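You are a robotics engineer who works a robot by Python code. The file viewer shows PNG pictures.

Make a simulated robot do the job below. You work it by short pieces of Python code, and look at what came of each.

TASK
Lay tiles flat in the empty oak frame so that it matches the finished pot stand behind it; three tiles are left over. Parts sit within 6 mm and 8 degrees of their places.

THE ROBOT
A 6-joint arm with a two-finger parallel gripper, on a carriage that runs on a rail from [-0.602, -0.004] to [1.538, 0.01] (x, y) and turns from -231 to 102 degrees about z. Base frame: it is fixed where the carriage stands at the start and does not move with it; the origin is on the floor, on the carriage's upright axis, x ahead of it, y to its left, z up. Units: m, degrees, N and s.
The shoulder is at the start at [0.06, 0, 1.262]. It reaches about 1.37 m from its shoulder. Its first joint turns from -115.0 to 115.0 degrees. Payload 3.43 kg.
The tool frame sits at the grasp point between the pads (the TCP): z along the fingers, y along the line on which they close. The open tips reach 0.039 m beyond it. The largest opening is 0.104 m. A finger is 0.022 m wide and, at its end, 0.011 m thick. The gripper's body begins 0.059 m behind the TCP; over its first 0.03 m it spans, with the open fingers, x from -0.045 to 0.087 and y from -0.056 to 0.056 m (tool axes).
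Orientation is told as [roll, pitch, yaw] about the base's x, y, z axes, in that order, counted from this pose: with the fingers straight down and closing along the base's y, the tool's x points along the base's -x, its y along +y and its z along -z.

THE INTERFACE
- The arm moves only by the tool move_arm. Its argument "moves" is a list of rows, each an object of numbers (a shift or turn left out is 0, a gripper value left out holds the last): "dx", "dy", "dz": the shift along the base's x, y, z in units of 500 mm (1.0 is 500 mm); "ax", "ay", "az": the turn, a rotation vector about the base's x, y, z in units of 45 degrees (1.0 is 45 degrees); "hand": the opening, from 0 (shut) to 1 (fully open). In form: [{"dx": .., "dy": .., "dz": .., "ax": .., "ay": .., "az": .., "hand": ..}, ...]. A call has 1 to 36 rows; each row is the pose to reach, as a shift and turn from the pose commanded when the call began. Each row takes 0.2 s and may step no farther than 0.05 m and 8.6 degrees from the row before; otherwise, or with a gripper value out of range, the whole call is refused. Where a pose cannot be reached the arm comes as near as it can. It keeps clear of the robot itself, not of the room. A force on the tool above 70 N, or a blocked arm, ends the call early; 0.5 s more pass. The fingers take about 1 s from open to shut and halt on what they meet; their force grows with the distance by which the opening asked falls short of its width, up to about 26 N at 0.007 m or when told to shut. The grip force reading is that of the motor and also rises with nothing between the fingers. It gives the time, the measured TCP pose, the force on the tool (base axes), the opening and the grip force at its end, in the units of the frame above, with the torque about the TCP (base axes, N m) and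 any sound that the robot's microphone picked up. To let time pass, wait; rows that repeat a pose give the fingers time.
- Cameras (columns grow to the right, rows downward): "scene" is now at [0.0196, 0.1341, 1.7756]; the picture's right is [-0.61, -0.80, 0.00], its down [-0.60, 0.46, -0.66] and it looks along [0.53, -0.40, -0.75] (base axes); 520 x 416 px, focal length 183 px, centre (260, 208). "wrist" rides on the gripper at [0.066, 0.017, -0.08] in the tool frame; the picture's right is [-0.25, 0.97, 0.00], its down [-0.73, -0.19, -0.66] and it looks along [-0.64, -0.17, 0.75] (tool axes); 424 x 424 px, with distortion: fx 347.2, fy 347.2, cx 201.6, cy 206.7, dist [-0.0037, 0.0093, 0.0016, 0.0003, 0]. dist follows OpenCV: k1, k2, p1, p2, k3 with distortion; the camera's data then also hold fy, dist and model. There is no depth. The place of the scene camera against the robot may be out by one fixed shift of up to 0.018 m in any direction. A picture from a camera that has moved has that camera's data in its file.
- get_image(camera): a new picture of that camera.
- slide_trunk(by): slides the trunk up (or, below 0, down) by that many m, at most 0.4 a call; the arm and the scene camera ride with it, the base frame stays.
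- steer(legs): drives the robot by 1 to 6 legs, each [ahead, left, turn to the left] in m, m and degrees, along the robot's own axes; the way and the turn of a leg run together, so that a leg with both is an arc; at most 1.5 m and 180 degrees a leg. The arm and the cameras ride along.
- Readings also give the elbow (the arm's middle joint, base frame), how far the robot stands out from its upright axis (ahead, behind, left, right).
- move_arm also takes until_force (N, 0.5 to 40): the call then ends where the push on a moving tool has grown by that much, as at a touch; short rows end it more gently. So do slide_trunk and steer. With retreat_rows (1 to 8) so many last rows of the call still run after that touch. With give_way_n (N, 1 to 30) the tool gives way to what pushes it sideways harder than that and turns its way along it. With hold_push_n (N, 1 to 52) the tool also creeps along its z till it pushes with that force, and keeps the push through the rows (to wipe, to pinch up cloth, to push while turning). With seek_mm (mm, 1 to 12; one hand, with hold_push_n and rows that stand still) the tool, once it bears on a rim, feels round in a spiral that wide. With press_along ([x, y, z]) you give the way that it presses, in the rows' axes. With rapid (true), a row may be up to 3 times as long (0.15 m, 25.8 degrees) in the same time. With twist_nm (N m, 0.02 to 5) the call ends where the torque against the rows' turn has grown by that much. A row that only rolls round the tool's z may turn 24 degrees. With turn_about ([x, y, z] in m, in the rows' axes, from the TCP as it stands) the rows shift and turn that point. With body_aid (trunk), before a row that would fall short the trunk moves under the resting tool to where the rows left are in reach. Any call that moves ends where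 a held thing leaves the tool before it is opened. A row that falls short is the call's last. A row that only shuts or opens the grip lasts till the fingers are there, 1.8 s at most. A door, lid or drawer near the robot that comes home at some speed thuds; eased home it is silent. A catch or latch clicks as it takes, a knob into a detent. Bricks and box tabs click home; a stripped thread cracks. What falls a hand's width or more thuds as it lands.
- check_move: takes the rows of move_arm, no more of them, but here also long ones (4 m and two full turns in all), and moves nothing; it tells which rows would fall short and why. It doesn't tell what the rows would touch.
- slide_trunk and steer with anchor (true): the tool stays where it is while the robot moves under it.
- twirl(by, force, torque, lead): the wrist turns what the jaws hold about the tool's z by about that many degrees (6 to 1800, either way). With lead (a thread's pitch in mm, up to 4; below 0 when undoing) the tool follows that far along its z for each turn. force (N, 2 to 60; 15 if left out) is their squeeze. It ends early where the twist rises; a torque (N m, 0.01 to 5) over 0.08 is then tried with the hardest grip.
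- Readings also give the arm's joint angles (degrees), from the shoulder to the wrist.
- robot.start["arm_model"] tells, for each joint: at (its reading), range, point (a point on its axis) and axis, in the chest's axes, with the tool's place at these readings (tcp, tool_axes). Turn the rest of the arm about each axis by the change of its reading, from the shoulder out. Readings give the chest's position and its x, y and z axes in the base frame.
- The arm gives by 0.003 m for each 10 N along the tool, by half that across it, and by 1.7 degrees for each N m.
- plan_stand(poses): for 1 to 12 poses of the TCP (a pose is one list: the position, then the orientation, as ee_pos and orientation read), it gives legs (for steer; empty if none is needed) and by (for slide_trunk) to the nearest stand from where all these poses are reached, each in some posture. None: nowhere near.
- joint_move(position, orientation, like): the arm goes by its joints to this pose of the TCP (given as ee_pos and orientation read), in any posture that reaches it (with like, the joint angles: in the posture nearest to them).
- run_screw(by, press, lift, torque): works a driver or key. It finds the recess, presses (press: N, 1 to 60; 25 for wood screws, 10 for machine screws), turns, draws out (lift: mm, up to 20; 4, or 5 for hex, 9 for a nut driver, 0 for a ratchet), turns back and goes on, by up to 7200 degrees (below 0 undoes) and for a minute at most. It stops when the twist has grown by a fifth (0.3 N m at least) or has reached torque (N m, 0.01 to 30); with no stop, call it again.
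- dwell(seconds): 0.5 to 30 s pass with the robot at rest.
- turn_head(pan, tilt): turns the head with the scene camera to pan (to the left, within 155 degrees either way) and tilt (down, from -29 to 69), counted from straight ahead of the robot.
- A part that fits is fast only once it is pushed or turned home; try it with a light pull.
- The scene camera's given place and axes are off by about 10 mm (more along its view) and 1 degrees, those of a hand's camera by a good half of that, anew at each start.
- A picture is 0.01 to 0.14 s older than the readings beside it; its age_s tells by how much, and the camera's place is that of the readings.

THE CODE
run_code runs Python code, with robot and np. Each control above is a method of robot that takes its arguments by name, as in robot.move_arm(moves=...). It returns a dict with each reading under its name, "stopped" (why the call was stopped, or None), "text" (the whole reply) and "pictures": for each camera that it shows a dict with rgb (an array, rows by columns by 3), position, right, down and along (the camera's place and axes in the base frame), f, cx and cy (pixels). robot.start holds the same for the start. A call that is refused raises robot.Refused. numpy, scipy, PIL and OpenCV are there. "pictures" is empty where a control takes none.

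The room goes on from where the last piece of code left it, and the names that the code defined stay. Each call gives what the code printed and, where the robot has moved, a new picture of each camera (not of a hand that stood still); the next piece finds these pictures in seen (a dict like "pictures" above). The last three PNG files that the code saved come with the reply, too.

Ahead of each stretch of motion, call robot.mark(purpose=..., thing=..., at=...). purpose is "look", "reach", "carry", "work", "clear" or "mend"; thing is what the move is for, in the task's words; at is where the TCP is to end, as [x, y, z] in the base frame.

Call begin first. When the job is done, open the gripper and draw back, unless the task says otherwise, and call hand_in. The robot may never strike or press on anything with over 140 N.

Request:
begin()

```text
The code runs in /workdir/runs/start0.
t: 0.0
ee_pos: [0.3953, -0.0279, 1.3803]
orientation: [0.0, 0.1, -4.5]
wrist_force: [0.5, 0.7, 0.8]
wrist_torque: [0.0, -0.03, -0.02]
gripper_width: 0.1042
grip_force: 0.1
joint angles: [4.6, -0.3, 0.0, 146.7, 0.0, 33.7, -0.1]
elbow: [0.1031, -0.0056, 1.955]
trunk travel left (down, up): [-0.877, 0.113]
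robot x, y, heading: [0.0027, 0.0, 0.0]
stands out: [1.769, 0.832, 0.387, 0.247]
chest position: [0.0011, 0.0004, 1.2608]
chest axes: [[1.0, 0.0, 0.0], [0.0, 1.0, 0.0], [0.0, 0.0, 1.0]]
head pan, tilt: [-37.3, 48.7]
at 0 s; pictures: scene, wrist
```

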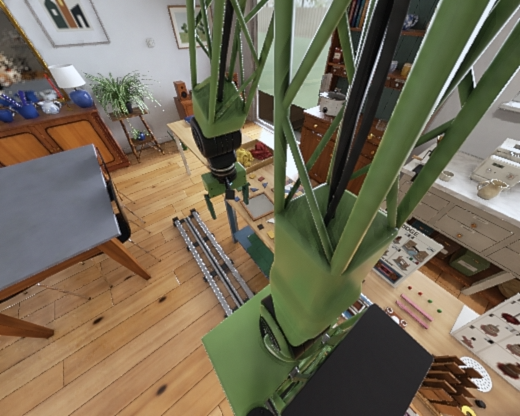

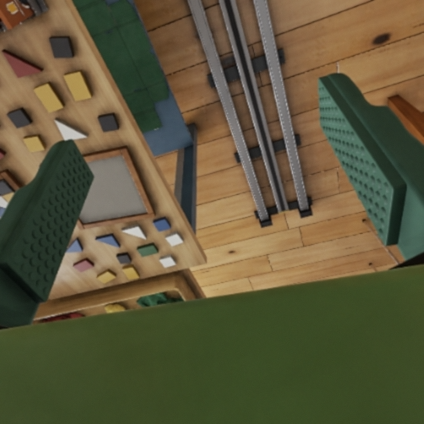

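```python
import pprint
s=robot.start
for k,v in s.items():
    if k=='pictures':
        for c,p in v.items():
            print(c,{kk:(vv if kk!='rgb' else vv.shape) for kk,vv in p.items()})
    else:
        print(k, v)
from PIL import Image
import cv2
def up(rgb,name,k=3,box=None):
    im=Image.fromarray(rgb)
    if box: im=im.crop(box)
    im=im.resize((int(im.width*k),int(im.height*k)),Image.BICUBIC)
    im.save(name)
up(s['pictures']['scene']['rgb'],'scene.png',2.5)
up(s['pictures']['wrist']['rgb'],'wrist.png',2.5)
```

```text
stopped None
text t: 0.0
ee_pos: [0.3953, -0.0279, 1.3803]
orientation: [0.0, 0.1, -4.5]
wrist_force: [0.5, 0.7, 0.8]
wrist_torque: [0.0, -0.03, -0.02]
gripper_width: 0.1042
grip_force: 0.1
joint angles: [4.6, -0.3, 0.0, 146.7, 0.0, 33.7, -0.1]
elbow: [0.1031, -0.0056, 1.955]
trunk travel left (down, up): [-0.877, 0.113]
robot x, y, heading: [0.0027, 0.0, 0.0]
stands out: [1.769, 0.832, 0.387, 0.247]
chest position: [0.0011, 0.0004, 1.2608]
chest axes: [[1.0, 0.0, 0.0], [0.0, 1.0, 0.0], [0.0, 0.0, 1.0]]
head pan, tilt: [-37.3, 48.7]
t 0.0
ee_pos [0.3953, -0.0279, 1.3803]
orientation [0.0, 0.1, -4.5]
wrist_force [0.5, 0.7, 0.8]
wrist_torque [0.0, -0.03, -0.02]
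gripper_width 0.1042
grip_force 0.1
joint angles [4.6, -0.3, 0.0, 146.7, 0.0, 33.7, -0.1]
elbow [0.1031, -0.0056, 1.955]
trunk travel left (down, up) [-0.877, 0.113]
robot x, y, heading [0.0027, 0.0, 0.0]
stands out [1.769, 0.832, 0.387, 0.247]
chest position [0.0011, 0.0004, 1.2608]
chest axes [[1.0, 0.0, 0.0], [0.0, 1.0, 0.0], [0.0, 0.0, 1.0]]
head pan, tilt [-37.3, 48.7]
scene {'position': array([0.0196, 0.1341, 1.7756]), 'right': array([-0.6057, -0.7957,  0.    ]), 'down': array([-0.5978,  0.4551, -0.6599]), 'along': array([ 0.525 , -0.3997, -0.7514]), 'f': 182.7, 'cx': 260.0, 'cy': 208.0, 'age_s': 0.037, 'rgb': (416, 520, 3)}
wrist {'position': array([ 0.3304, -0.0048,  1.4612]), 'right': array([ 0.3286,  0.9445, -0.0017]), 'down': array([ 0.713 , -0.2469,  0.6563]), 'along': array([ 0.6194, -0.2168, -0.7545]), 'f': 347.2, 'cx': 201.6, 'cy': 206.7, 'fy': 347.2, 'dist': array([-0.0037,  0.0093,  0.0016,  0.0003,  0.    ]), 'model': 'radial', 'age_s': 0.035, 'rgb': (424, 424, 3)}
arm_model {'at': [4.64, -0.31, 0.0, 146.68, -0.03, 33.74, -0.11], 'range': [[-112.0, 112.0], [-18.0, 155.0], [0.0, 0.0], [2.0, 147.0], [-164.0, 164.0], [-115.0, 115.0], [-172.0, 172.0]], 'point': [[0.06, 0.0, -0.1], [0.06, 0.0, 0.0], [0.0589, 0.0001, 0.207], [0.1025, -0.0035, 0.6902], [0.2223, -0.0132, 0.5934], [0.395, -0.0272, 0.3329], [0.3948, -0.0272, 0.2629]], 'axis': [[0.0, 0.0, -1.0], [0.0809, 0.9967, 0.0], [0.0, 0.0, 0.0], [0.0809, 0.9967, 0.0], [0.552, -0.0448, -0.8326], [0.0804, 0.9968, -0.0003], [-0.002, -0.0001, -1.0]], 'slides': [False, False, False, False, False, False, False], 'tcp': [0.3946, -0.0272, 0.1184], 'tool_axes': [[-0.9969, 0.0784, 0.0019], [0.0784, 0.9969, -0.0003], [-0.002, -0.0001, -1.0]]}
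at 0 s; pictures: scene.png, wrist.png
```

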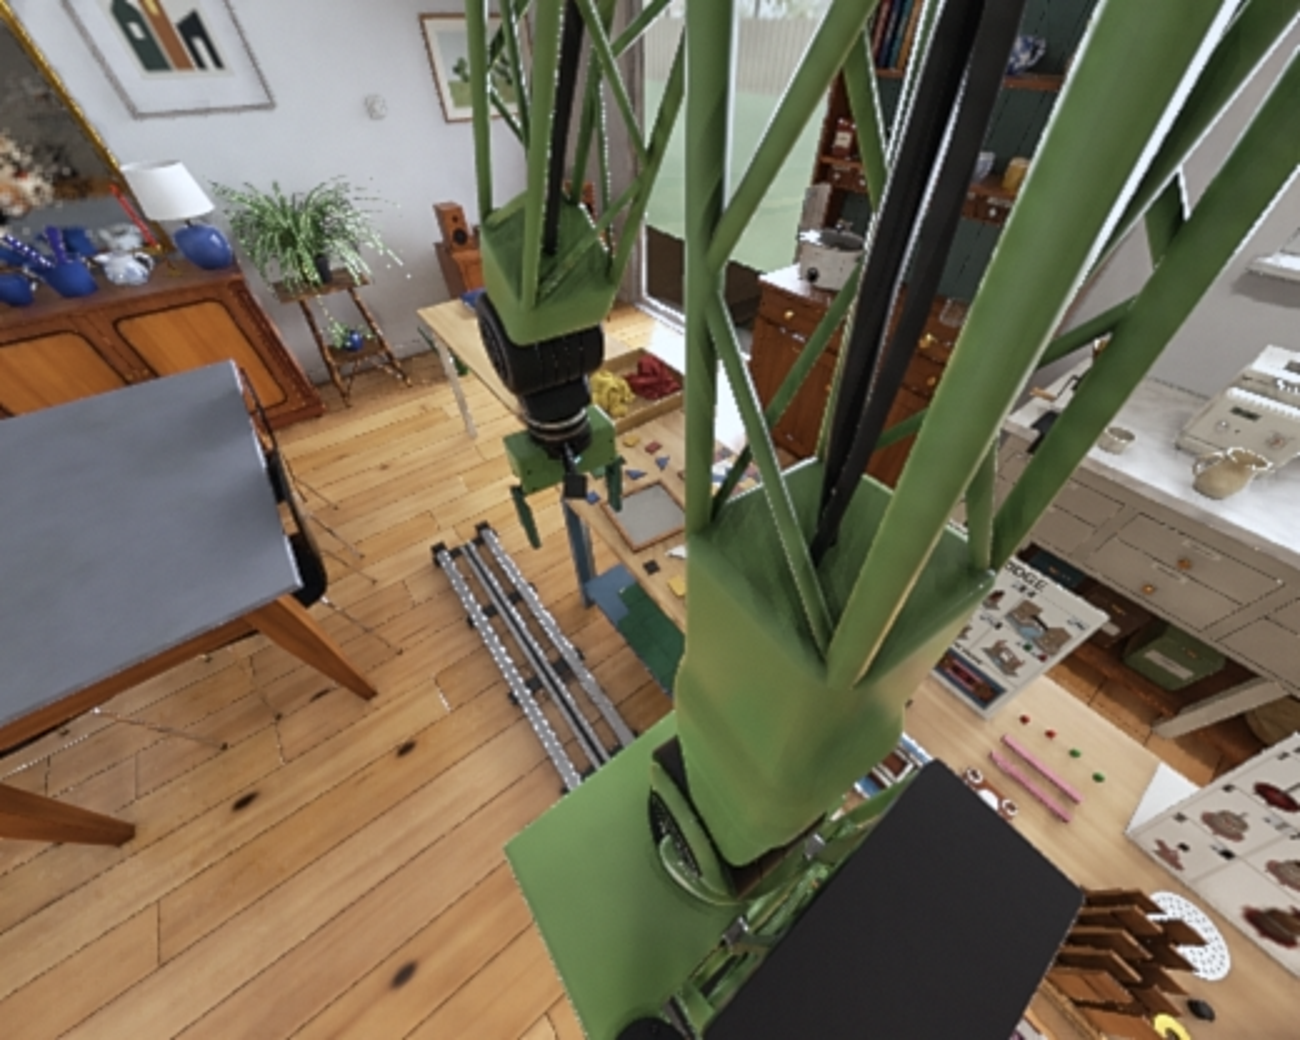

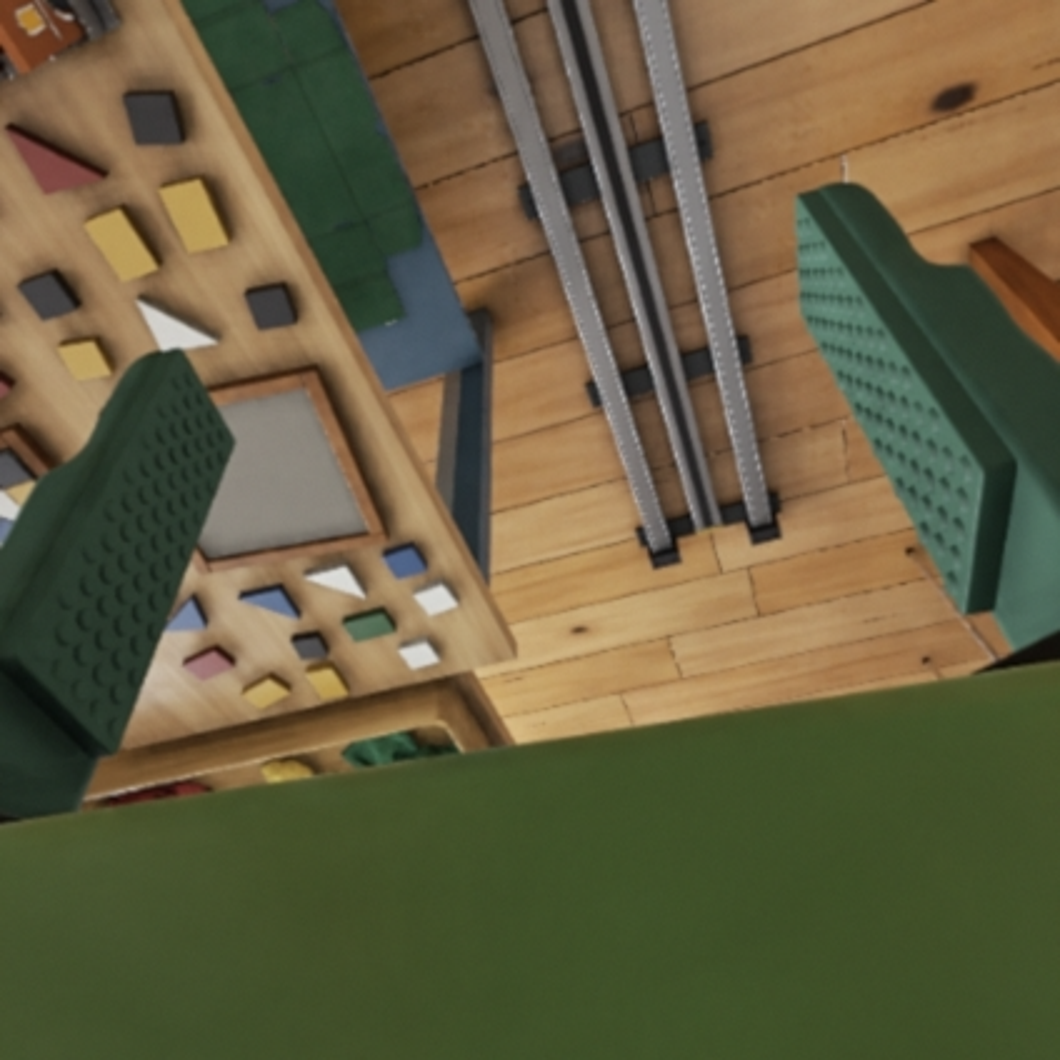

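```python
def ray(p,uv):
    uv=np.atleast_2d(np.array(uv,float))
    if 'dist' in p and p.get('dist') is not None:
        K=np.array([[p['f'],0,p['cx']],[0,p.get('fy',p['f']),p['cy']],[0,0,1]])
        n=cv2.undistortPoints(uv.reshape(-1,1,2),K,np.array(p['dist'],float)).reshape(-1,2)
    else:
        n=(uv-[p['cx'],p['cy']])/p['f']
    d=n[:,:1]*p['right']+n[:,1:]*p['down']+p['along']
    return d
def onz(p,uv,z):
    d=ray(p,uv); t=(z-p['position'][2])/d[:,2]
    return p['position']+d*t[:,None]
def proj(p,X):
    X=np.atleast_2d(np.array(X,float))-p['position']
    c=np.stack([X@p['right'],X@p['down'],X@p['along']],1)
    x=c[:,0]/c[:,2]; y=c[:,1]/c[:,2]
    if 'dist' in p and p.get('dist') is not None:
        k1,k2,p1,p2,k3=p['dist']; r2=x*x+y*y
        rad=1+k1*r2+k2*r2*r2+k3*r2**3
        x,y=x*rad+2*p1*x*y+p2*(r2+2*x*x), y*rad+p1*(r2+2*y*y)+2*p2*x*y
    return np.stack([x*p['f']+p['cx'],y*p.get('fy',p['f'])+p['cy']],1)
def tri(obs):
    A=np.zeros((3,3));b=np.zeros(3)
    for p,uv in obs:
        d=ray(p,uv)[0]; d/=np.linalg.norm(d)
        M=np.eye(3)-np.outer(d,d); A+=M; b+=M@p['position']
    X=np.linalg.solve(A,b)
    return X,[np.round(proj(p,X)[0]-uv,1) for p,uv in obs]
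S0=s['pictures']['scene'];W0=s['pictures']['wrist']
print(tri([(W0,(316/2.5,367/2.5)),(S0,(634/2.5,552/2.5))]))
print(tri([(W0,(387/2.5,540/2.5)),(S0,(602/2.5,503/2.5))]))
print(tri([(W0,(205/2.5,570/2.5)),(S0,(660/2.5,480/2.5))]))
print(tri([(W0,(270/2.5,305/2.5)),(S0,(652/2.5,567/2.5))]))
up(S0['rgb'],'scene.png',8,(210,140,330,260))
```

```text
(array([ 0.70130955, -0.33050748,  0.70061721]), [array([ 2. , -1.3]), array([ 0.6, -0.6])])
(array([ 1.15039576, -0.48562992,  0.43729427]), [array([ 0.9, -1.4]), array([ 0.2, -0.6])])
(array([ 0.84594889, -0.53212865,  0.77545188]), [array([ 0.1, -3.8]), array([-0.3, -1.3])])
(array([ 0.62313181, -0.33776483,  0.70612461]), [array([ 2.2, -1.4]), array([ 0.6, -0.6])])
at 0 s; pictures: scene.png
```

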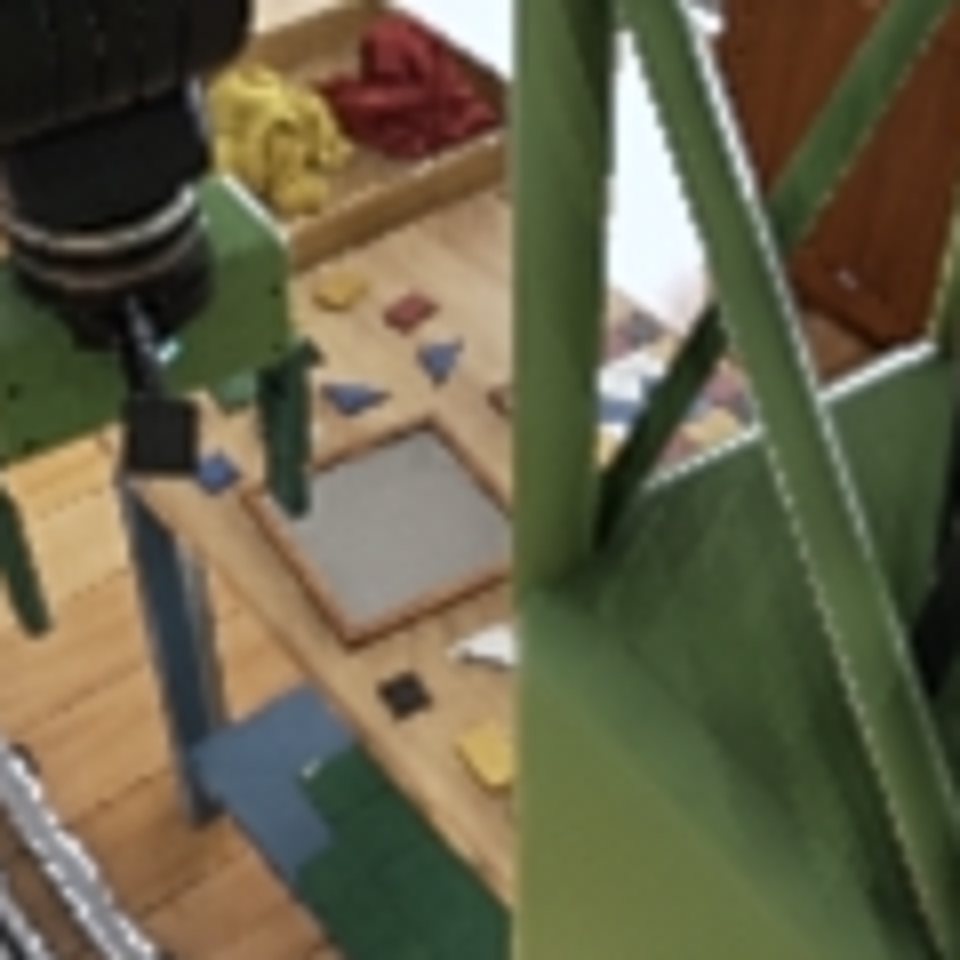

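```python
from scipy.spatial.transform import Rotation as Rot, Slerp
R0=np.diag([-1.,1,-1])
def Rof(o): return Rot.from_euler('xyz',o,degrees=True).as_matrix()@R0
def oof(R): return Rot.from_matrix(R@R0.T).as_euler('xyz',degrees=True)
def ortho(p,z,x0,x1,y0,y1,res=0.001):
    # view as from the rail looking to -y : picture up = -y, right = -x
    xs=np.arange(x1,x0,-res); ys=np.arange(y0,y1,res)
    X,Y=np.meshgrid(xs,ys)
    uv=proj(p,np.stack([X.ravel(),Y.ravel(),np.full(X.size,z)],1)).astype(np.float32)
    return cv2.remap(p['rgb'],uv[:,0].reshape(X.shape),uv[:,1].reshape(X.shape),cv2.INTER_CUBIC)
def grid(im,x0,x1,y0,y1,res,step=0.1):
    im=im.copy()
    for x in np.arange(np.ceil(x0/step)*step,x1,step):
        u=int(round((x1-x)/res)); cv2.line(im,(u,0),(u,12),(255,255,0),1); cv2.putText(im,'%.2f'%x,(u+2,24),0,0.4,(255,255,0),1)
    for y in np.arange(np.ceil(y0/step)*step,y1,step):
        v=int(round((y-y0)/res)); cv2.line(im,(0,v),(12,v),(255,255,0),1); cv2.putText(im,'%.2f'%y,(14,v+4),0,0.4,(255,255,0),1)
    return im
B=(0.2,1.4,-0.95,-0.15)
Image.fromarray(grid(ortho(W0,0.74,*B),*B,0.001)).save('o1.png')
Image.fromarray(grid(ortho(S0,0.74,*B),*B,0.001)).save('o2.png')
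print([m for m in dir(robot) if not m.startswith('_')])
P=[[0.45,-0.33,0.9,0,0,0],[0.45,-0.33,0.77,0,0,0],[1.1,-0.55,0.77,0,0,0],[1.1,-0.55,0.9,0,0,0],[0.78,-0.6,1.0,0,0,-90],[0.78,-0.35,0.77,0,0,0]]
print(robot.plan_stand(poses=P))
```

```text
['Refused', 'start']
{'stopped': None, 'text': 'legs: None\nby: None', 'legs': None, 'by': None, 'pictures': {}}
at 0 s; pictures: scene, wrist, o1.png, o2.png
```

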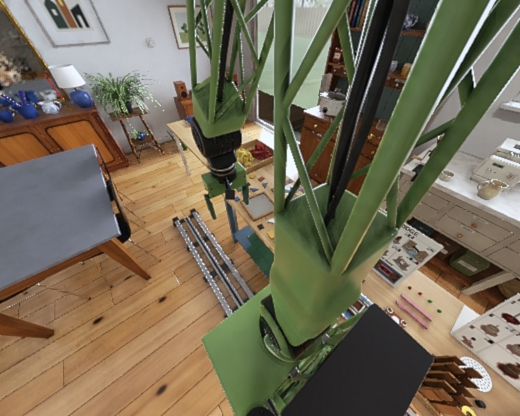

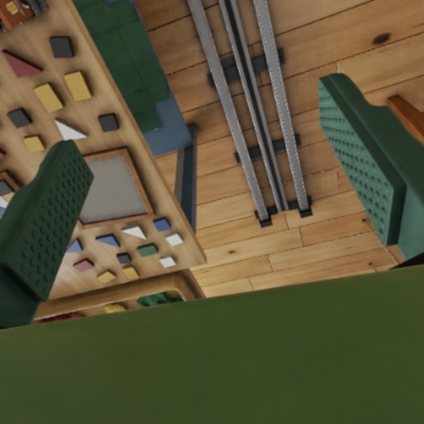

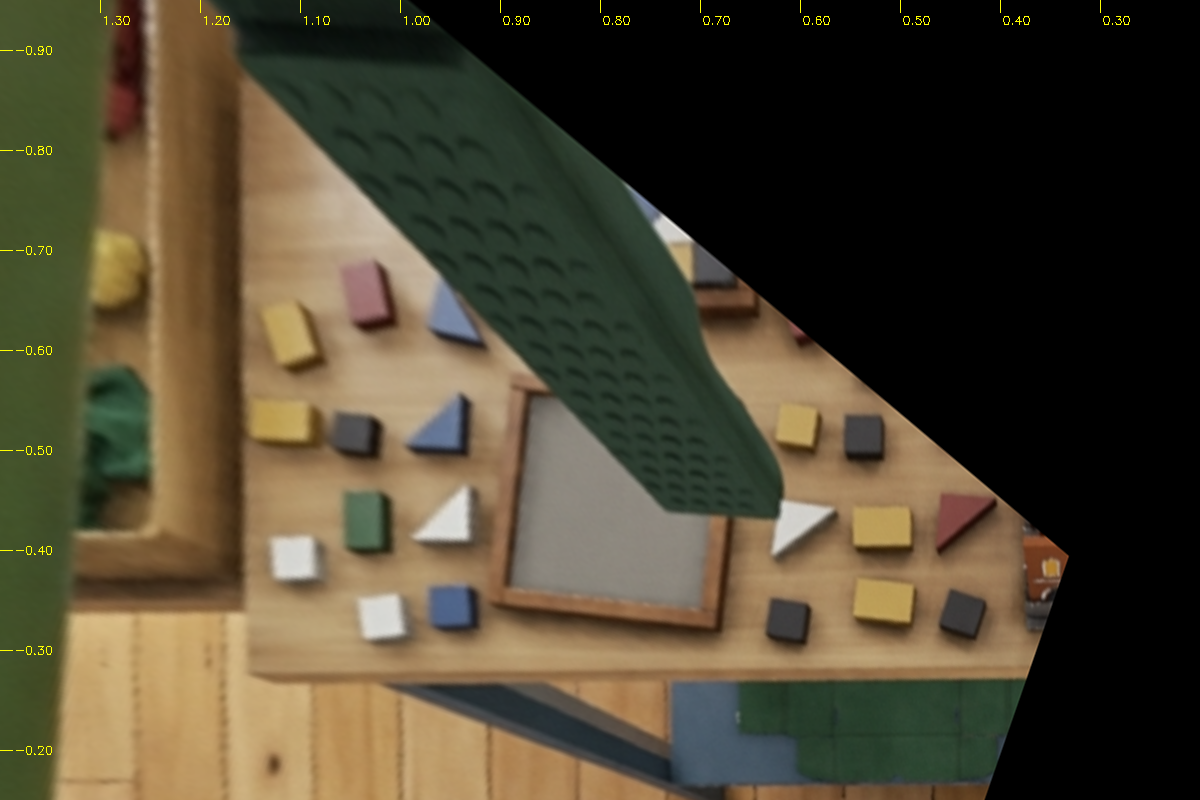

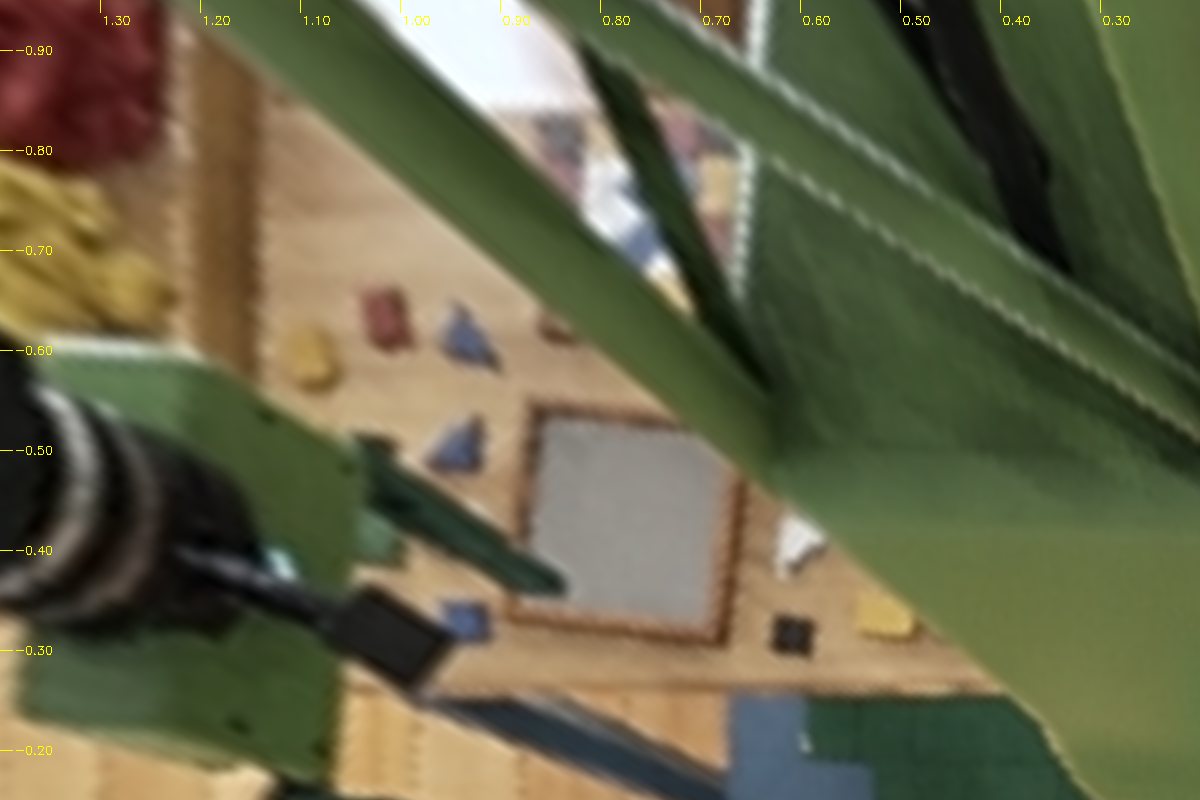

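```python
st=dict(robot.start)
def cur():
    return np.array(st['ee_pos'],float), Rof(st['orientation'])
# nominal camera mount in the tool frame
p0,Rt=cur()
Cn_t=Rt.T@(W0['position']-p0); Cn_R=Rt.T@np.stack([W0['right'],W0['down'],W0['along']],1)
print(Cn_t,Cn_R.T)
def camat(p,R,t=None,Rc=None):
    t=Cn_t if t is None else t; Rc=Cn_R if Rc is None else Rc
    A=R@Rc
    return dict(position=p+R@t,right=A[:,0],down=A[:,1],along=A[:,2],f=W0['f'],fy=W0['fy'],cx=W0['cx'],cy=W0['cy'],dist=W0['dist'])
# mask of own hand (open)
mask=np.zeros((424,424),np.uint8)
cv2.fillPoly(mask,[np.array([(0,327),(424,263),(424,424),(0,424)]),np.array([(0,218),(15,190),(35,178),(52,143),(74,138),(96,176),(45,303),(32,325),(0,330)]),np.array([(317,77),(345,71),(370,103),(390,104),(424,140),(424,265),(400,262),(383,246),(318,130)])],1)
def foot(p,R,z=0.74):
    c=camat(p,R); c['rgb']=np.repeat(((1-mask)*255)[:,:,None],3,2)
    m=ortho(c,z,*B)
    base=np.maximum(ortho(W0,0.74,*B)//2,ortho(S0,0.74,*B)//2)
    return grid((base+m//3).astype(np.uint8),*B,0.001)
def Rlook(yaw,tilt):
    # tilt>0 turns the camera toward the vertical
    R=Rof([0,0,yaw]); ax=R@Cn_R[:,0]; 
    a=Rot.from_rotvec(ax*np.radians(tilt)).as_matrix()@R
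    b=Rot.from_rotvec(-ax*np.radians(tilt)).as_matrix()@R
    return a if (a@Cn_R[:,2])[2]<(b@Cn_R[:,2])[2] else b
pA=np.array([0.60,-0.47,1.17]);RA=Rlook(-45,20)
pB=np.array([0.76,-0.68,0.98]);RB=Rlook(-75,20)
Image.fromarray(foot(pA,RA)).save('o1.png');Image.fromarray(foot(pB,RB)).save('o2.png')
def row(p,R,hand,p0,R0_):
    d=(p-p0)/0.5; a=Rot.from_matrix(R@R0_.T).as_rotvec(degrees=True)/45
    r=dict(dx=float(d[0]),dy=float(d[1]),dz=float(d[2]),ax=float(a[0]),ay=float(a[1]),az=float(a[2]))
    if hand is not None: r['hand']=float(np.clip(hand,0,1))
    return r
print(oof(RA),oof(RB))
print(robot.check_move(moves=[row(pA,RA,None,*cur()),row(pB,RB,None,*cur())])['text'])
```

```text
[ 0.06665344  0.0179368  -0.08078379] [[-0.253485    0.96737008  0.00125759]
 [-0.72902704 -0.19019755 -0.65757339]
 [-0.63581641 -0.16753411  0.75339144]]
[  5.26682056  19.32212766 -44.12820593] [  5.26682056  19.32212766 -74.12820593]
would fall short: row 1, 2 (row 1: the arm would meet the robot's body; short by 0.392 m and 34.0 degrees; no clear posture reaches the last pose from here; with body_aid the robot looks for a place from which the rows are in reach)
at 0 s; pictures: scene, wrist, o1.png, o2.png
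```

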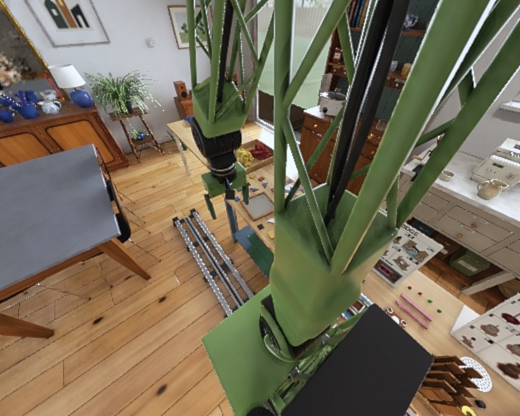

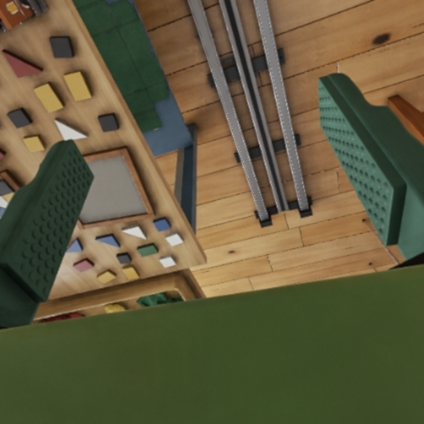

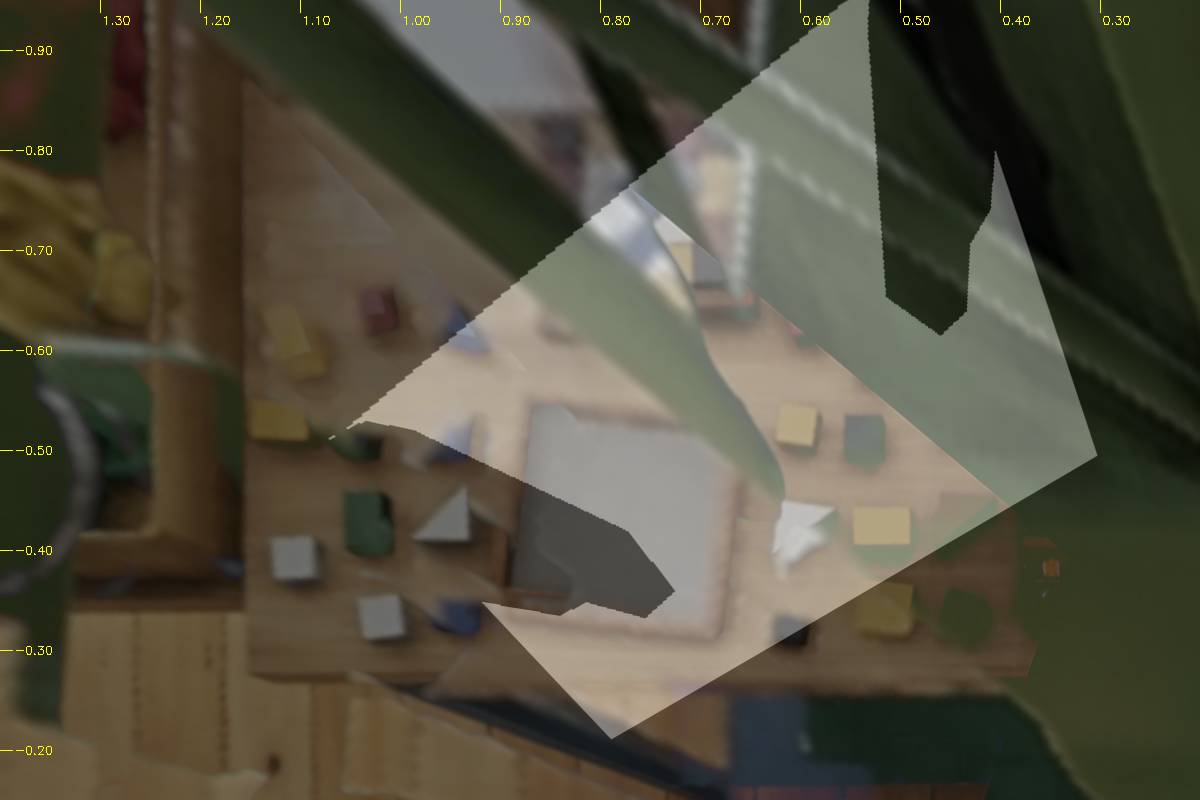

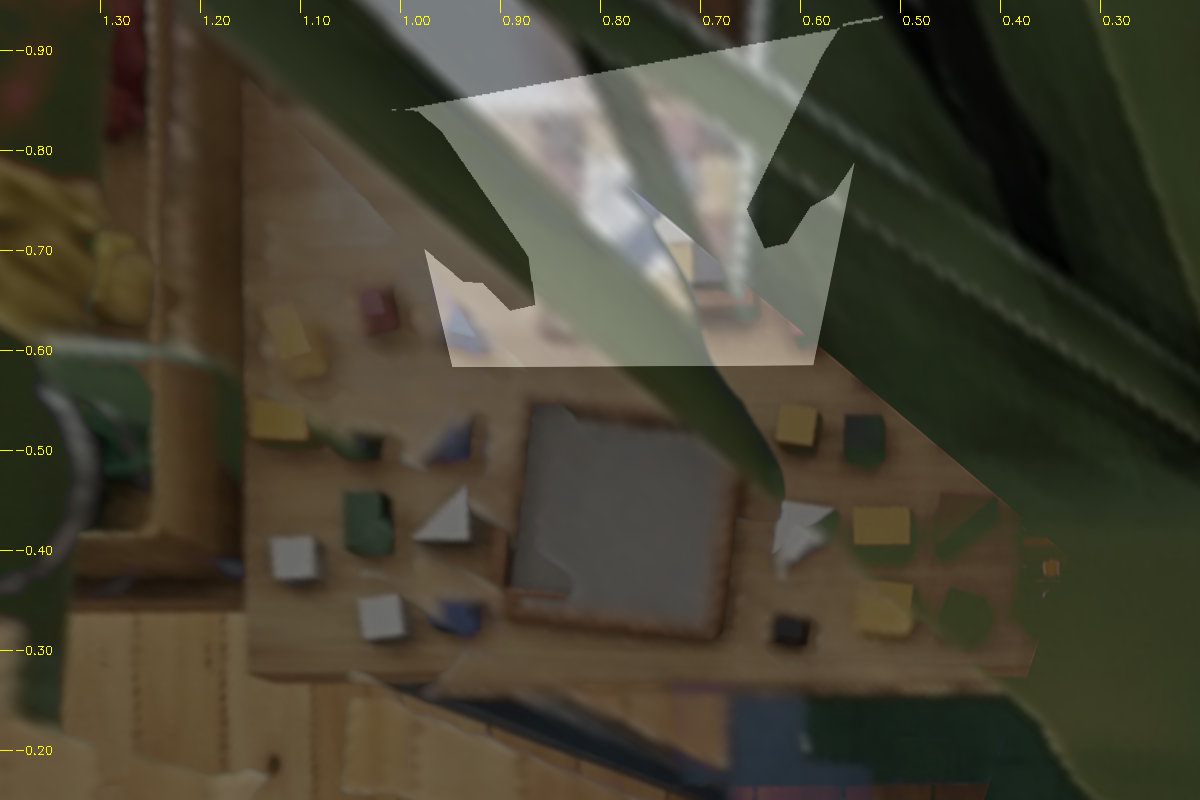

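```python
p0,Rt=cur()
for az in [-10,-20,-30,-40,-60,20,40,60,90]:
    for r,z in [(0.5,1.2),(0.7,0.9)]:
        p=np.array([0.06+r*np.cos(np.radians(az)),r*np.sin(np.radians(az)),z])
        print(az,r,z,robot.check_move(moves=[row(p,Rof([0,0,az]),None,p0,Rt)])['text'][:200])
for P in [[[0.78,-0.45,0.78,0,0,-90]],[[0.78,-0.35,0.85,0,0,-90]],[[0.45,-0.33,0.85,0,0,-45],[0.78,-0.45,0.78,0,0,-45]],[[1.1,-0.6,0.78,0,0,-45],[0.78,-0.45,0.78,0,0,-45]],[[1.1,-0.6,0.78,0,0,-45],[0.45,-0.33,0.78,0,0,-45]]]:
    print(P,robot.plan_stand(poses=P)['text'])
print(onz(S0,[(505/2.5,848/2.5),(680/2.5,712/2.5),(590/2.5,1038/2.5)],1.16))
for z in (1.3,1.45,1.6): print(z,onz(S0,[(932/2.5,762/2.5),(1082/2.5,890/2.5),(710/2.5,1038/2.5),(1005/2.5,1038/2.5)],z).round(3))
```

```text
-10 0.5 1.2 every row is in reach
-10 0.7 0.9 would fall short: row 1 (row 1: joint 3 at its end (1 is at the shoulder); short by 0.569 m and 5.0 degrees; another posture of the arm reaches the last pose; with body_aid the robot looks for a place
-20 0.5 1.2 every row is in reach
-20 0.7 0.9 would fall short: row 1 (row 1: joint 3 at its end (1 is at the shoulder); short by 0.592 m and 15.0 degrees; another posture of the arm reaches the last pose; with body_aid the robot looks for a plac
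-30 0.5 1.2 would fall short: row 1 (row 1: joint 3 at its end (1 is at the shoulder); short by 0.281 m and 24.0 degrees; no clear posture reaches the last pose from here; it does with the tool turned by [-26.0, 
-30 0.7 0.9 would fall short: row 1 (row 1: joint 3 at its end (1 is at the shoulder); short by 0.626 m and 25.0 degrees; no clear posture reaches the last pose from here; it does with the tool turned by [-26.0, 
-40 0.5 1.2 would fall short: row 1 (row 1: joint 3 at its end (1 is at the shoulder); short by 0.335 m and 34.0 degrees; no clear posture reaches the last pose from here; with body_aid the robot looks for a plac
-40 0.7 0.9 would fall short: row 1 (row 1: joint 3 at its end (1 is at the shoulder); short by 0.658 m and 35.0 degrees; no clear posture reaches the last pose from here; with body_aid the robot looks for a plac
-60 0.5 1.2 would fall short: row 1 (row 1: joint 3 at its end (1 is at the shoulder); short by 0.448 m and 55.0 degrees; no clear posture reaches the last pose from here; it does with the tool turned by [15.0, -
-60 0.7 0.9 would fall short: row 1 (row 1: joint 3 at its end (1 is at the shoulder); short by 0.748 m and 55.0 degrees; no clear posture reaches the last pose from here; it does with the tool turned by [15.0, -
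20 0.5 1.2 would fall short: row 1 (row 1: joint 3 at its end (1 is at the shoulder); short by 0.268 m and 22.0 degrees; another posture of the arm reaches the last pose; with body_aid the robot looks for a plac
20 0.7 0.9 would fall short: row 1 (row 1: joint 3 at its end (1 is at the shoulder); short by 0.625 m and 24.0 degrees; another posture of the arm reaches the last pose; with body_aid the robot looks for a plac
40 0.5 1.2 would fall short: row 1 (row 1: joint 3 at its end (1 is at the shoulder); short by 0.39 m and 44.0 degrees; no clear posture reaches the last pose from here; with body_aid the robot looks for a place
40 0.7 0.9 would fall short: row 1 (row 1: joint 3 at its end (1 is at the shoulder); short by 0.701 m and 45.0 degrees; no clear posture reaches the last pose from here; with body_aid the robot looks for a plac
60 0.5 1.2 would fall short: row 1 (row 1: joint 3 at its end (1 is at the shoulder); short by 0.498 m and 64.0 degrees; no clear posture reaches the last pose from here; it does with the tool turned by [-15.0, 
60 0.7 0.9 would fall short: row 1 (row 1: joint 3 at its end (1 is at the shoulder); short by 0.792 m and 64.0 degrees; no clear posture reaches the last pose from here; it does with the tool turned by [-15.0, 
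90 0.5 1.2 would fall short: row 1 (row 1: joint 3 at its end (1 is at the shoulder); short by 0.648 m and 94.0 degrees; the last pose is in reach with the trunk moved by 0.05 m; with body_aid the robot looks fo
90 0.7 0.9 would fall short: row 1 (row 1: joint 3 at its end (1 is at the shoulder); short by 0.933 m and 95.0 degrees; another posture of the arm reaches the last pose; with body_aid the robot looks for a plac
[[0.78, -0.45, 0.78, 0, 0, -90]] legs: [[0.0, 0.0, -15.0]]
by: 0.0
[[0.78, -0.35, 0.85, 0, 0, -90]] legs: [[0.0, 0.0, -15.0]]
by: 0.0
[[0.45, -0.33, 0.85, 0, 0, -45], [0.78, -0.45, 0.78, 0, 0, -45]] legs: [[0.0, 0.0, -30.0]]
by: 0.0
[[1.1, -0.6, 0.78, 0, 0, -45], [0.78, -0.45, 0.78, 0, 0, -45]] legs: [[0.3701, 0.0024, 0.0], [0.0, 0.0, -30.0]]
by: 0.0
[[1.1, -0.6, 0.78, 0, 0, -45], [0.45, -0.33, 0.78, 0, 0, -45]] legs: [[0.4436, 0.0029, 0.0], [0.0, 0.0, -30.0]]
by: 0.1
[[ 0.16429273  0.22439289  1.16      ]
 [ 0.15957338 -0.0218687   1.16      ]
 [-0.01052681  0.22479215  1.16      ]]
1.3 [[-0.052 -0.147  1.3  ]
 [-0.177 -0.156  1.3  ]
 [-0.054  0.138  1.3  ]
 [-0.178 -0.025  1.3  ]]
1.45 [[-0.029 -0.058  1.45 ]
 [-0.115 -0.064  1.45 ]
 [-0.031  0.137  1.45 ]
 [-0.116  0.025  1.45 ]]
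1.6 [[-0.007  0.03   1.6  ]
 [-0.053  0.027  1.6  ]
 [-0.008  0.135  1.6  ]
 [-0.053  0.075  1.6  ]]
at 0 s; pictures: scene, wrist
```

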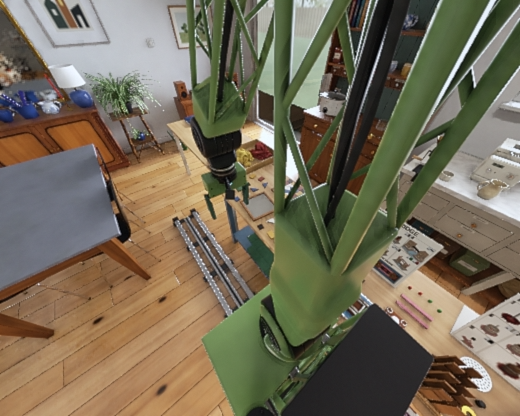

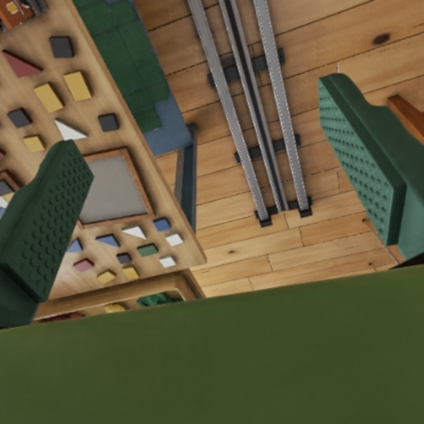

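```python
import re
def sweep(r,z,sg):
    rows=[row(np.array([0.65,0,1.38]),Rof([0,0,0]),None,p0,Rt),row(np.array([0.06+r,0,z]),Rof([0,0,0]),None,p0,Rt)]
    azs=[sg*a for a in range(12,60,2)]
    for az in azs:
        p=np.array([0.06+r*np.cos(np.radians(az)),r*np.sin(np.radians(az)),z])
        rows.append(row(p,Rof([0,0,az]),None,p0,Rt))
    t=robot.check_move(moves=rows)['text']
    m=re.search(r'row (\d+)',t)
    if not m: return 'all'
    i=int(m.group(1))
    return (azs[i-3] if i>2 else 'row%d'%i), re.search(r'\(row \d+: ([^;]*)',t).group(1)
for r in [0.42,0.5,0.6,0.8,1.0,1.1]:
    for z in [0.78,0.9]:
        print(r,z,sweep(r,z,-1),sweep(r,z,1))
```

```text
0.42 0.78 (-22, "the arm would meet the robot's body") (22, "the arm would meet the robot's body")
0.42 0.9 ('row2', 'joint 3 at its end (1 is at the shoulder)') ('row2', 'joint 3 at its end (1 is at the shoulder)')
0.5 0.78 (-22, "the arm would meet the robot's body") (22, "the arm would meet the robot's body")
0.5 0.9 (-22, "the arm would meet the robot's body") (22, "the arm would meet the robot's body")
0.6 0.78 (-22, "the arm would meet the robot's body") (22, "the arm would meet the robot's body")
0.6 0.9 (-22, "the arm would meet the robot's body") (22, "the arm would meet the robot's body")
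0.8 0.78 (-22, "the arm would meet the robot's body") (22, "the arm would meet the robot's body")
0.8 0.9 (-22, "the arm would meet the robot's body") (22, "the arm would meet the robot's body")
1.0 0.78 (-22, "the arm would meet the robot's body") (22, "the arm would meet the robot's body")
1.0 0.9 (-22, "the arm would meet the robot's body") (22, "the arm would meet the robot's body")
1.1 0.78 (-22, "the arm would meet the robot's body") (22, "the arm would meet the robot's body")
1.1 0.9 (-22, "the arm would meet the robot's body") (22, "the arm would meet the robot's body")
at 0 s; pictures: scene, wrist
```

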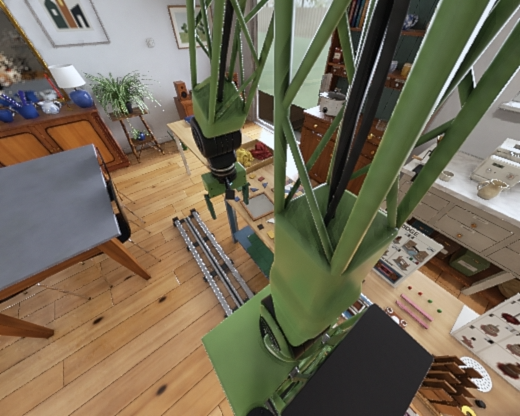

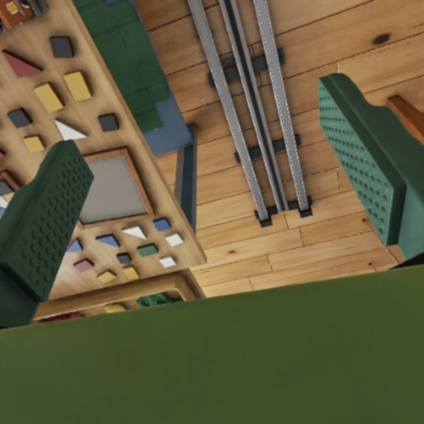

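```python
LOG=[]
def keep(r,tag):
    global st
    st=dict(r)
    LOG.append(dict(tag=tag,p=np.array(r['ee_pos']),o=np.array(r['orientation']),w=r['gripper_width'],pics=r.get('pictures',{}),t=r['t'],j=r.get('joint angles')))
    return r
LOG.append(dict(tag='start',p=np.array(s['ee_pos']),o=np.array(s['orientation']),w=s['gripper_width'],pics=s['pictures'],t=0,j=s['joint angles']))
robot.mark(purpose='reach',thing='tiles beside the empty oak frame',at=[0.295,-0.265,1.38])
r=keep(robot.steer(legs=[[0,0,-38]]),'turn'); print(r['text'])
robot.mark(purpose='look',thing='finished pot stand and tiles',at=[0.295,-0.265,1.38])
r=keep(robot.turn_head(pan=-5,tilt=52),'head'); print(r['text']); print(r['pictures'].keys())
```

```text
t: 2.0
ee_pos: [0.3001, -0.2589, 1.3806]
orientation: [0.1, 0.1, -41.5]
wrist_force: [-0.6, 0.0, 0.3]
wrist_torque: [0.0, 0.02, -0.02]
gripper_width: 0.1042
grip_force: 0.1
joint angles: [4.7, -0.3, 0.0, 146.7, 0.2, 33.7, -0.3]
elbow: [0.0781, -0.0631, 1.9529]
trunk travel left (down, up): [-0.877, 0.113]
robot x, y, heading: [-0.0019, 0.0004, -36.9]
stands out: [1.489, 0.743, 1.178, 0.611]
chest position: [0.001, 0.0003, 1.2608]
chest axes: [[0.7997, -0.6004, 0.0], [0.6004, 0.7997, 0.0001], [-0.0001, -0.0001, 1.0]]
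head pan, tilt: [-37.3, 48.7]
t: 3.4
ee_pos: [0.3002, -0.2586, 1.3807]
orientation: [0.0, 0.1, -41.5]
wrist_force: [-0.1, 0.9, 0.0]
wrist_torque: [-0.01, -0.04, -0.01]
gripper_width: 0.1042
grip_force: 0.1
joint angles: [4.6, -0.3, 0.0, 146.7, 0.0, 33.7, -0.1]
elbow: [0.0781, -0.0631, 1.9529]
trunk travel left (down, up): [-0.877, 0.113]
robot x, y, heading: [-0.0019, 0.0004, -36.9]
stands out: [1.489, 0.743, 1.178, 0.611]
chest position: [0.0011, 0.0004, 1.2608]
chest axes: [[0.7998, -0.6003, 0.0], [0.6003, 0.7998, 0.0], [0.0, 0.0, 1.0]]
head pan, tilt: [-5.1, 52.0]
dict_keys([])
at 3 s; pictures: scene, wrist
```

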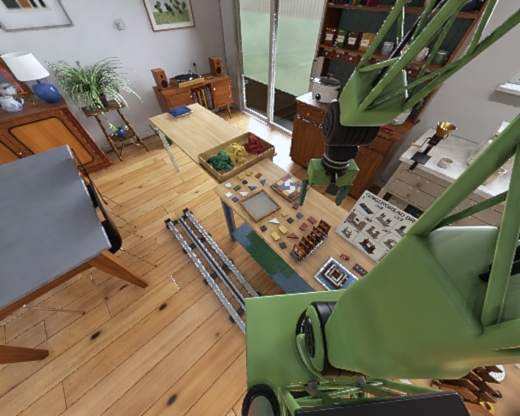

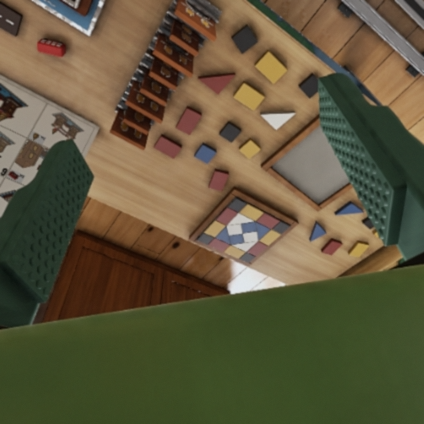

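```python
print(seen.keys(), [k for k in seen['wrist']])
W1=seen['wrist'];S1=seen['scene']
up(W1['rgb'],'wrist.png',4,(100,0,400,290))
up(S1['rgb'],'scene.png',6,(200,140,400,300))
print(tri([(W0,(61.5,46.5)),(W1,(244.5,39))]))
print(tri([(W0,(77,86)),(W1,(270.5,67))]))
print(tri([(W0,(48.5,97)),(W1,(249,96))]))
print(tri([(W0,(19,117.5)),(W1,(230,131))]))
print(tri([(W0,(33.5,143)),(W1,(250,148.5))]))
print(tri([(W0,(83.5,265)),(W1,(331,246.5))]))
Image.fromarray(grid(ortho(W1,0.75,*B),*B,0.001)).save('o1.png')
```

```text
dict_keys(['scene', 'wrist']) ['position', 'right', 'down', 'along', 'f', 'cx', 'cy', 'fy', 'dist', 'model', 'age_s', 'rgb']
(array([ 0.42772958, -0.30954057,  0.79461257]), [array([-0.1, -0.9]), array([0.5, 0.7])])
(array([ 0.4981621 , -0.32008599,  0.80029196]), [array([-0.2, -1.2]), array([0.7, 1.1])])
(array([ 0.49987827, -0.38639348,  0.79966401]), [array([-0.1, -0.7]), array([0.4, 0.6])])
(array([ 0.51607085, -0.46928092,  0.80049693]), [array([-0.2, -1.2]), array([0.6, 0.9])])
(array([ 0.57651188, -0.4776462 ,  0.80279868]), [array([-0.1, -0.7]), array([0.4, 0.6])])
(array([ 0.97861392, -0.60485028,  0.79173134]), [array([ 0., -1.]), array([0.5, 0.9])])
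at 3 s; pictures: wrist.png, scene.png, o1.png
```

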